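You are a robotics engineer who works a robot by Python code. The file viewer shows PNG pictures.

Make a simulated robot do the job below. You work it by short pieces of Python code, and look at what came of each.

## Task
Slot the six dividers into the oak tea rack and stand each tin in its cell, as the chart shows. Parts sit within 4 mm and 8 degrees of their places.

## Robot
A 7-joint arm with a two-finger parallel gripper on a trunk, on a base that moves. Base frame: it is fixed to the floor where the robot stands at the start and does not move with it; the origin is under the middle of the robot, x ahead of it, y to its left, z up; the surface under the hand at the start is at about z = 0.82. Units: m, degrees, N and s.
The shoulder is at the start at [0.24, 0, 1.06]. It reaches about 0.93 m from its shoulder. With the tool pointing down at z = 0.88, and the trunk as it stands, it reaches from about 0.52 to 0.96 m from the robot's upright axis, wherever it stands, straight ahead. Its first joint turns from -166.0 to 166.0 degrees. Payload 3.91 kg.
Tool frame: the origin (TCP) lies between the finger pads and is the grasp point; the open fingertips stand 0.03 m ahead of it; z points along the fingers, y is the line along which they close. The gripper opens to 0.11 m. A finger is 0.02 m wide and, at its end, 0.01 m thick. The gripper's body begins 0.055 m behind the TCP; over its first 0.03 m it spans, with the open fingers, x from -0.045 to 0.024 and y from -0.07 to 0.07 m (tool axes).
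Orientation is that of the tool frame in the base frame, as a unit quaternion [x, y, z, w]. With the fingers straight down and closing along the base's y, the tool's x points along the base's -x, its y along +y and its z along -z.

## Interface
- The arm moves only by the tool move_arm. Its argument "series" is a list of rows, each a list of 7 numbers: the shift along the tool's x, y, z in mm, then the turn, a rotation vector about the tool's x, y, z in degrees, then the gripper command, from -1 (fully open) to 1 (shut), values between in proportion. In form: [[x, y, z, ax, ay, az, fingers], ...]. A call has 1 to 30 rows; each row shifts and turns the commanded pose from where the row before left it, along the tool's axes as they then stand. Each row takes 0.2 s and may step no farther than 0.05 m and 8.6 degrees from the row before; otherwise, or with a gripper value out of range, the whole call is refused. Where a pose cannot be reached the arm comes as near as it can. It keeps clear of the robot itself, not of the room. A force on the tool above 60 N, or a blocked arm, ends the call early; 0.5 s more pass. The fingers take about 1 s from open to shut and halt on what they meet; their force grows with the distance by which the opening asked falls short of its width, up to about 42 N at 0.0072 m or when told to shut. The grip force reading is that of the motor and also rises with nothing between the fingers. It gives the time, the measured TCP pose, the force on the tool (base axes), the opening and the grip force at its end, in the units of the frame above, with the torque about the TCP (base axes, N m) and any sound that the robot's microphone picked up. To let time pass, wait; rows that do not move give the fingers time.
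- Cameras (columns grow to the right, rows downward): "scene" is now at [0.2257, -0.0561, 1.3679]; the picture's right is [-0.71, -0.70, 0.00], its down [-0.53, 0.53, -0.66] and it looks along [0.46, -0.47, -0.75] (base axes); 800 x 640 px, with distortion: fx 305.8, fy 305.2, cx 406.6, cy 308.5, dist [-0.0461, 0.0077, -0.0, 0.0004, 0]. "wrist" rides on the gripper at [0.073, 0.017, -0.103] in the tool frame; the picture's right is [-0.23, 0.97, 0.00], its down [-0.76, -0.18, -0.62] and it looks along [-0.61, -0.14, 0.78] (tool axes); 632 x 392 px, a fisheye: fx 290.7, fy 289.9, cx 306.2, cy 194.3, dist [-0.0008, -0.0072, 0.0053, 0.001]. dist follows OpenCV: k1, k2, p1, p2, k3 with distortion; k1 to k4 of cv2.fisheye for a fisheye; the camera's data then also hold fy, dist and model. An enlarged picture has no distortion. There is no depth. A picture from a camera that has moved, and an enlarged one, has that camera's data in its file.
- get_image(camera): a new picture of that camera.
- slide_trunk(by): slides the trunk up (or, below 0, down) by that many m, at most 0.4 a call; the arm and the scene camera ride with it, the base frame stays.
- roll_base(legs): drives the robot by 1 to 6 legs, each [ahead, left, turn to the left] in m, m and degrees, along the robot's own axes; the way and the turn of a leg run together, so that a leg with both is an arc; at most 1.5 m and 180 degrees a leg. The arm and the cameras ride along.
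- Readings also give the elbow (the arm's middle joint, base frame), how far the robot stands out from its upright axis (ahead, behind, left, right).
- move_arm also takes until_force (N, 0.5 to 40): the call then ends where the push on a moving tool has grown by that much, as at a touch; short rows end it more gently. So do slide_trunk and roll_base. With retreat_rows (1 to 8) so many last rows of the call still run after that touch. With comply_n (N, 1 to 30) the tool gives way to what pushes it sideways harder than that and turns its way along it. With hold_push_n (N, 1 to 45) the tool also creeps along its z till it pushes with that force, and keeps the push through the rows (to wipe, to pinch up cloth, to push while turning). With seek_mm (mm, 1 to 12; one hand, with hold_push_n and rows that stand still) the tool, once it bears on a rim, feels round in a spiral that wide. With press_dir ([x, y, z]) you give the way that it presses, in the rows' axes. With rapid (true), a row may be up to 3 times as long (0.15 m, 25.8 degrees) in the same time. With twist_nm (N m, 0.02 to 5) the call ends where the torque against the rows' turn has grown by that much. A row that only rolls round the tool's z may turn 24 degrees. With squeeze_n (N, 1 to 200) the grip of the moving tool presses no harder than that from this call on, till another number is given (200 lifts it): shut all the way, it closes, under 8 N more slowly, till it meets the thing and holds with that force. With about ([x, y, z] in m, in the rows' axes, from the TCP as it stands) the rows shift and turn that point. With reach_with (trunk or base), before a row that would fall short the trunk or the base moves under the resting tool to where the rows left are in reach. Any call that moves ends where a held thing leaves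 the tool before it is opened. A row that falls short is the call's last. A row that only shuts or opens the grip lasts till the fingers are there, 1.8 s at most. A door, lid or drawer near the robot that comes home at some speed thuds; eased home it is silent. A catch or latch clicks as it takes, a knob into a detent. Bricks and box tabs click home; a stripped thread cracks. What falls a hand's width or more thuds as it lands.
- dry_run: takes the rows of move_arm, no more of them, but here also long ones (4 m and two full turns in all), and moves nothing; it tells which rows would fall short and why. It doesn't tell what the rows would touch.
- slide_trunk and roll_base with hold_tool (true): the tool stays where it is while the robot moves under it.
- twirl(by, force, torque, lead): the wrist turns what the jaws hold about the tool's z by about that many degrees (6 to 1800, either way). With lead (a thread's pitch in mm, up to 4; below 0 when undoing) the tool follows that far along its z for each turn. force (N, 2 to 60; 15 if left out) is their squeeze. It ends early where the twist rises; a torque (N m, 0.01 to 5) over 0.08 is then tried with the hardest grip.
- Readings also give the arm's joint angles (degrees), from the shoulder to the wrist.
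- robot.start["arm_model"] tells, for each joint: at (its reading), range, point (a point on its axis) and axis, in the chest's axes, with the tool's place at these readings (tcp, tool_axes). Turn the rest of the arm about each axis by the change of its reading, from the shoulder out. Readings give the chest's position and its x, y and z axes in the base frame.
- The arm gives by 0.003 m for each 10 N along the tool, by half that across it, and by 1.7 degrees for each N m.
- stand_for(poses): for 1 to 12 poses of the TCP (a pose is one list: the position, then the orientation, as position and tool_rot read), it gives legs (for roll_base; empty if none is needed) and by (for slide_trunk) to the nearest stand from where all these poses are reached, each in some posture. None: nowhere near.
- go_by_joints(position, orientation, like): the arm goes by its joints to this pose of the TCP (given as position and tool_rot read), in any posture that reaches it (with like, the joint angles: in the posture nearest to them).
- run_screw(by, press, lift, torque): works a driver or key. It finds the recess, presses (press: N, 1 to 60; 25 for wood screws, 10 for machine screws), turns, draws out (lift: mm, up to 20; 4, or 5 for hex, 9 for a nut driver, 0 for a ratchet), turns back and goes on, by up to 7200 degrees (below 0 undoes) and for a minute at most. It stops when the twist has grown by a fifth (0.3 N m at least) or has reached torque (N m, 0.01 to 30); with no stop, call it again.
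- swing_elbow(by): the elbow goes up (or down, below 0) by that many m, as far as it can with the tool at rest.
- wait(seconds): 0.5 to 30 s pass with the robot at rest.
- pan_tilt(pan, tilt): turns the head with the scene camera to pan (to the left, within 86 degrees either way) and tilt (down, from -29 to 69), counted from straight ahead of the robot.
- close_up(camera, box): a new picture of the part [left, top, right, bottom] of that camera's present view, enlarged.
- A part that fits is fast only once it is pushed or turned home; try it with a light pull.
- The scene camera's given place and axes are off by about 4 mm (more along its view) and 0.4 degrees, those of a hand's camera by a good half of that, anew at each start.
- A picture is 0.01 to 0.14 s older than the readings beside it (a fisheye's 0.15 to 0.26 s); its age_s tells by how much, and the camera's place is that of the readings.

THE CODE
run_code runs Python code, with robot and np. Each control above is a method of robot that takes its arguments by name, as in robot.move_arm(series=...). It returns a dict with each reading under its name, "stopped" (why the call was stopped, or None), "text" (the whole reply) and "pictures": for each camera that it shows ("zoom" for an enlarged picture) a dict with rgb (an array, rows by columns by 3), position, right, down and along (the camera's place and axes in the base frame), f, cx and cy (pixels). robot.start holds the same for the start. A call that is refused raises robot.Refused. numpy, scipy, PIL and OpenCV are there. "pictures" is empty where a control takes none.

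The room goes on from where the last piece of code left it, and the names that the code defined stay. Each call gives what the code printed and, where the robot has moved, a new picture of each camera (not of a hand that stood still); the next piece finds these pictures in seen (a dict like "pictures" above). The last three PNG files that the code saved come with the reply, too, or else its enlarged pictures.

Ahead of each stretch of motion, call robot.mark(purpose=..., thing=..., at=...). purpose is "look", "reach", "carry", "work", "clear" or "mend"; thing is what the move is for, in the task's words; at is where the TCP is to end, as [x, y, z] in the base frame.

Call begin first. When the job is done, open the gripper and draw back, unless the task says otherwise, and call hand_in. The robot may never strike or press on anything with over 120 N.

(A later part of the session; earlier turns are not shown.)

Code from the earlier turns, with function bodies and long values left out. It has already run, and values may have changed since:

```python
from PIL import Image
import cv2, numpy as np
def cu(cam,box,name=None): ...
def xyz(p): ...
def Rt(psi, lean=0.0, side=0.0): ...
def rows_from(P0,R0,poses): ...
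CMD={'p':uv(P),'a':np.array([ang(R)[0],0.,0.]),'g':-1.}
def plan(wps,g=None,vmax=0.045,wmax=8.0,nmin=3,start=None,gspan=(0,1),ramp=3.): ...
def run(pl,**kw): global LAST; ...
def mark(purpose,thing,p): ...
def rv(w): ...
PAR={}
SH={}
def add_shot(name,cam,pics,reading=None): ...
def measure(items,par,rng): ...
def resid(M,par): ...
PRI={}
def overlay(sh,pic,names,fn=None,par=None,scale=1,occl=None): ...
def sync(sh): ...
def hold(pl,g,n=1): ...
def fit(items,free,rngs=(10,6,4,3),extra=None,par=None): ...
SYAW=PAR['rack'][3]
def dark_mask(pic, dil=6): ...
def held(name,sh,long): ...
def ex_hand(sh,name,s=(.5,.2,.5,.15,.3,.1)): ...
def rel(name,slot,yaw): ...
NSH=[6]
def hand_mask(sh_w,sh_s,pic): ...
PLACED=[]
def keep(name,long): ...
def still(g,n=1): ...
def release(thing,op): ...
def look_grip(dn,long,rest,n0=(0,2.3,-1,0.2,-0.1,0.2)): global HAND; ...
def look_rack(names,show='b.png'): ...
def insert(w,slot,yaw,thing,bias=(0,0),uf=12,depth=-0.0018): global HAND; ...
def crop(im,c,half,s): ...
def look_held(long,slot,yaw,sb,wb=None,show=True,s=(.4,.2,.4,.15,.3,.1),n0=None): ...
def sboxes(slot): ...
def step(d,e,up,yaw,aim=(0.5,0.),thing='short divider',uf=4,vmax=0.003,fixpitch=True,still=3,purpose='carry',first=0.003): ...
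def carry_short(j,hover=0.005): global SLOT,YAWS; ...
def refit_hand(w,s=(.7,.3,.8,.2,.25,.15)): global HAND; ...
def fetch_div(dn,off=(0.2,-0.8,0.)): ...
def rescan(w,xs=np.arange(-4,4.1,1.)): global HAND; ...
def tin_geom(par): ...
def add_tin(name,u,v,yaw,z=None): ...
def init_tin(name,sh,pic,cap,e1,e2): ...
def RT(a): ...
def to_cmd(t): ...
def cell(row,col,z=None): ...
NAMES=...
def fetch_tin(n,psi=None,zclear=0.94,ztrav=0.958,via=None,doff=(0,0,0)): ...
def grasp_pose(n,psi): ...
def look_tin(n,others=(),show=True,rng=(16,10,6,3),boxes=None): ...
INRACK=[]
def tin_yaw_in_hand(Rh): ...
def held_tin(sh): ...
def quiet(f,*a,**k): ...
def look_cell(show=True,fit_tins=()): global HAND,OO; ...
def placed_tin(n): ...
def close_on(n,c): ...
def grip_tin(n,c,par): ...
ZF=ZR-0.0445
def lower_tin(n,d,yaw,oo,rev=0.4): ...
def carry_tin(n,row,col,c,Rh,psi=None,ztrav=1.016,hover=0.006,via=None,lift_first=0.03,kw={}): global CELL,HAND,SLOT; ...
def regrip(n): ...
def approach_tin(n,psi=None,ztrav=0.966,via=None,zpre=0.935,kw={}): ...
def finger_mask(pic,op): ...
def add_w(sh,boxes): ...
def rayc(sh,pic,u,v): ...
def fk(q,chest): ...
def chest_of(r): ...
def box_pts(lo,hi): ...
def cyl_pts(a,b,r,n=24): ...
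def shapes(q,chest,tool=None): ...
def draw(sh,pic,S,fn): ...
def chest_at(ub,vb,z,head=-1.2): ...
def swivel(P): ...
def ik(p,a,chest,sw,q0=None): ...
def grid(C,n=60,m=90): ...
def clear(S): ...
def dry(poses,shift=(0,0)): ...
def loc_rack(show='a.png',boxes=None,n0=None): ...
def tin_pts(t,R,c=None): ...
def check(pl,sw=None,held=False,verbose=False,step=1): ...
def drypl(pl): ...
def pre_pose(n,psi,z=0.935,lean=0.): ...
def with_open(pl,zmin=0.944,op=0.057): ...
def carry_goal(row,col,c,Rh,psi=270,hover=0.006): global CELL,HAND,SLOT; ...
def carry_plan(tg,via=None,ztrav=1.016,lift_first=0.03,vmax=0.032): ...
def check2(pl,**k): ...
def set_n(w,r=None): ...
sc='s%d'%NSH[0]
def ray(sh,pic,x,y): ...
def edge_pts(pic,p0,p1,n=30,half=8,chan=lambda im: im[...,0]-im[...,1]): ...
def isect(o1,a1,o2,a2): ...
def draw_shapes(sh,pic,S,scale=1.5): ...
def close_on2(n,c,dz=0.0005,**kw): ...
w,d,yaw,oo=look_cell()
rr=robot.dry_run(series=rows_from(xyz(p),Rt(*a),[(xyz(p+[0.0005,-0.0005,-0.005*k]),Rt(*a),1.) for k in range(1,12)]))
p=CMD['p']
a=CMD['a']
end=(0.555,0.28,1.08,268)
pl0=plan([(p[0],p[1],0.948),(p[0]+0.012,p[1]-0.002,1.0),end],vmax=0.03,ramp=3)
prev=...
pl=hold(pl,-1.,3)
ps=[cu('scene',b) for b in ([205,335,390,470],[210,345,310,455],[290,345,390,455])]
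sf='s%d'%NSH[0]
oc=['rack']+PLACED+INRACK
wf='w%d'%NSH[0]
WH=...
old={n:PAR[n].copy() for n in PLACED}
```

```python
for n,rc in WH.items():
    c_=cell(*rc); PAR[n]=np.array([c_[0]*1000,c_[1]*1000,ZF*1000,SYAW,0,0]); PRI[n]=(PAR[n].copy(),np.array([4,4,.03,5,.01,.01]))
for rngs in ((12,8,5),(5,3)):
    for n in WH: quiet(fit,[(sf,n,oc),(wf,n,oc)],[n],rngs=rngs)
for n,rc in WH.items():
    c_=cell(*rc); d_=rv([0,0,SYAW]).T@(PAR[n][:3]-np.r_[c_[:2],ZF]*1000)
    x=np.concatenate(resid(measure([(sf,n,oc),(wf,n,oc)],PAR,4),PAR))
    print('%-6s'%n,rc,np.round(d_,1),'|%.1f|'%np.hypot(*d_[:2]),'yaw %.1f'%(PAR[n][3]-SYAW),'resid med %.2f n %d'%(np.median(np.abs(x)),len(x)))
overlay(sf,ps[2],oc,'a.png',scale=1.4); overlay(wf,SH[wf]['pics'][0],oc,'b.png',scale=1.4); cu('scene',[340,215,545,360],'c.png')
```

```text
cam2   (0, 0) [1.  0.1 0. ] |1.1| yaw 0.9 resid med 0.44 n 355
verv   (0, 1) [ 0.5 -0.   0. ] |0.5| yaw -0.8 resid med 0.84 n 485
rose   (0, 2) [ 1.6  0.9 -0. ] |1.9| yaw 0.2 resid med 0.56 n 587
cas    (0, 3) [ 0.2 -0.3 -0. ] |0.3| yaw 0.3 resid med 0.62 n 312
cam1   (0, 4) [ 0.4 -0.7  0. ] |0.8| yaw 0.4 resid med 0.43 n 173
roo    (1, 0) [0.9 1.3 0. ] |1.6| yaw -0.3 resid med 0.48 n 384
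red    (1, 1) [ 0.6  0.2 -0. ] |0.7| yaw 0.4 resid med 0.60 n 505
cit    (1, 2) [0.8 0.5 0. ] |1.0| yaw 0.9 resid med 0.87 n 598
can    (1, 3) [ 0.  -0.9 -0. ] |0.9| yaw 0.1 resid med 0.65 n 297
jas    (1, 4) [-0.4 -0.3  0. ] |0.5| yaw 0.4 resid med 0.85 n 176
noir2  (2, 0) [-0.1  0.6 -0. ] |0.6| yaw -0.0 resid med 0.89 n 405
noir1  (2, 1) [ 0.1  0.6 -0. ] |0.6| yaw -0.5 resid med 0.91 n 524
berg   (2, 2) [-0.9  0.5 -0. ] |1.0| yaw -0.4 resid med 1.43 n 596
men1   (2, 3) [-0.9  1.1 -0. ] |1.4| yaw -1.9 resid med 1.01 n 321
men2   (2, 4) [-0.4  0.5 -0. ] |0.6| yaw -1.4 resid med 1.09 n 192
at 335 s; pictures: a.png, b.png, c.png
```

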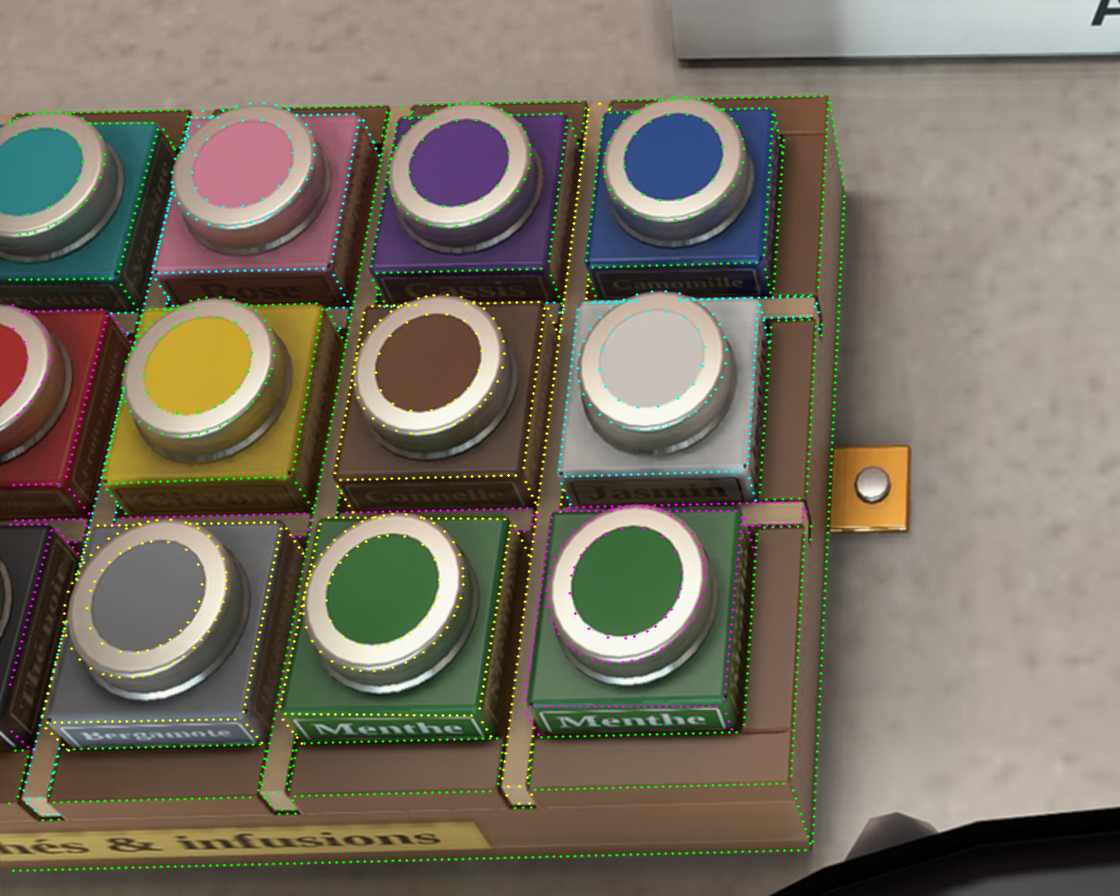

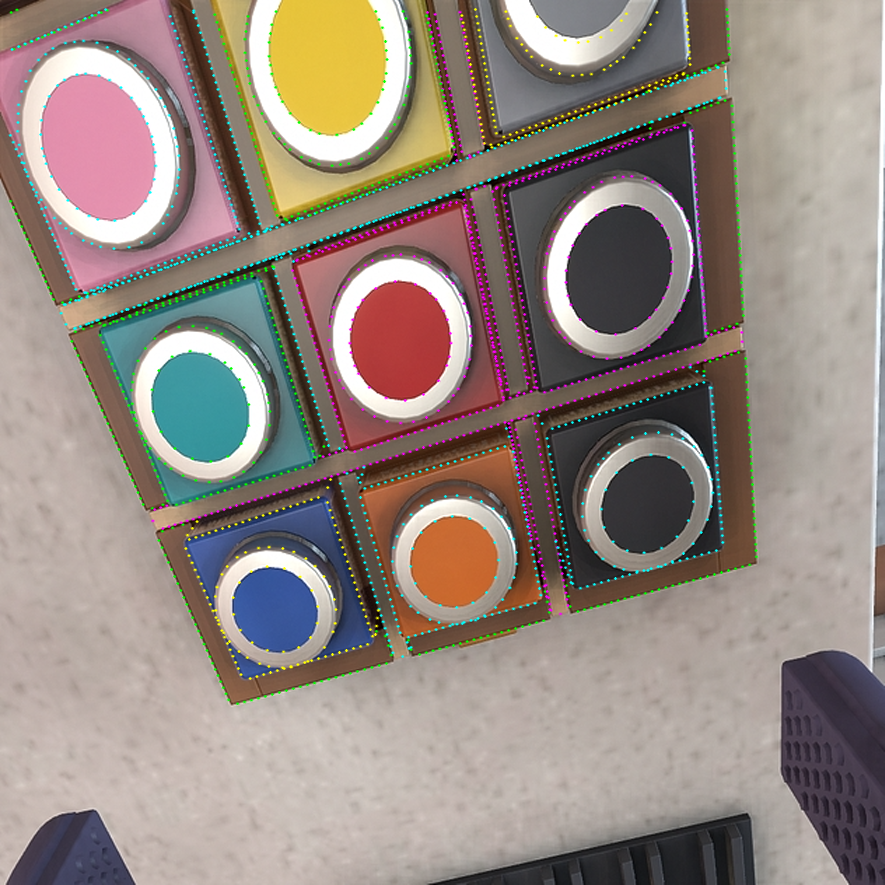

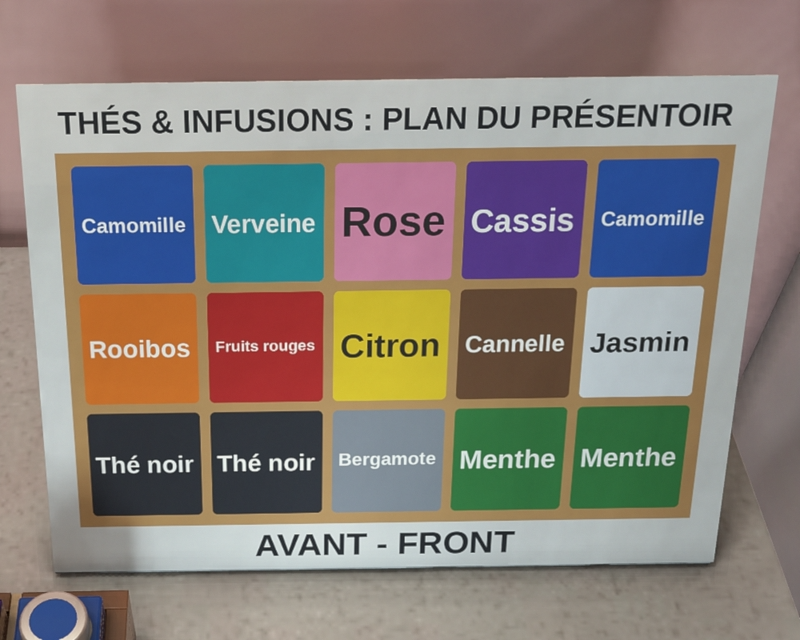

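Request:
hand_in()

```text
Handed in.
```

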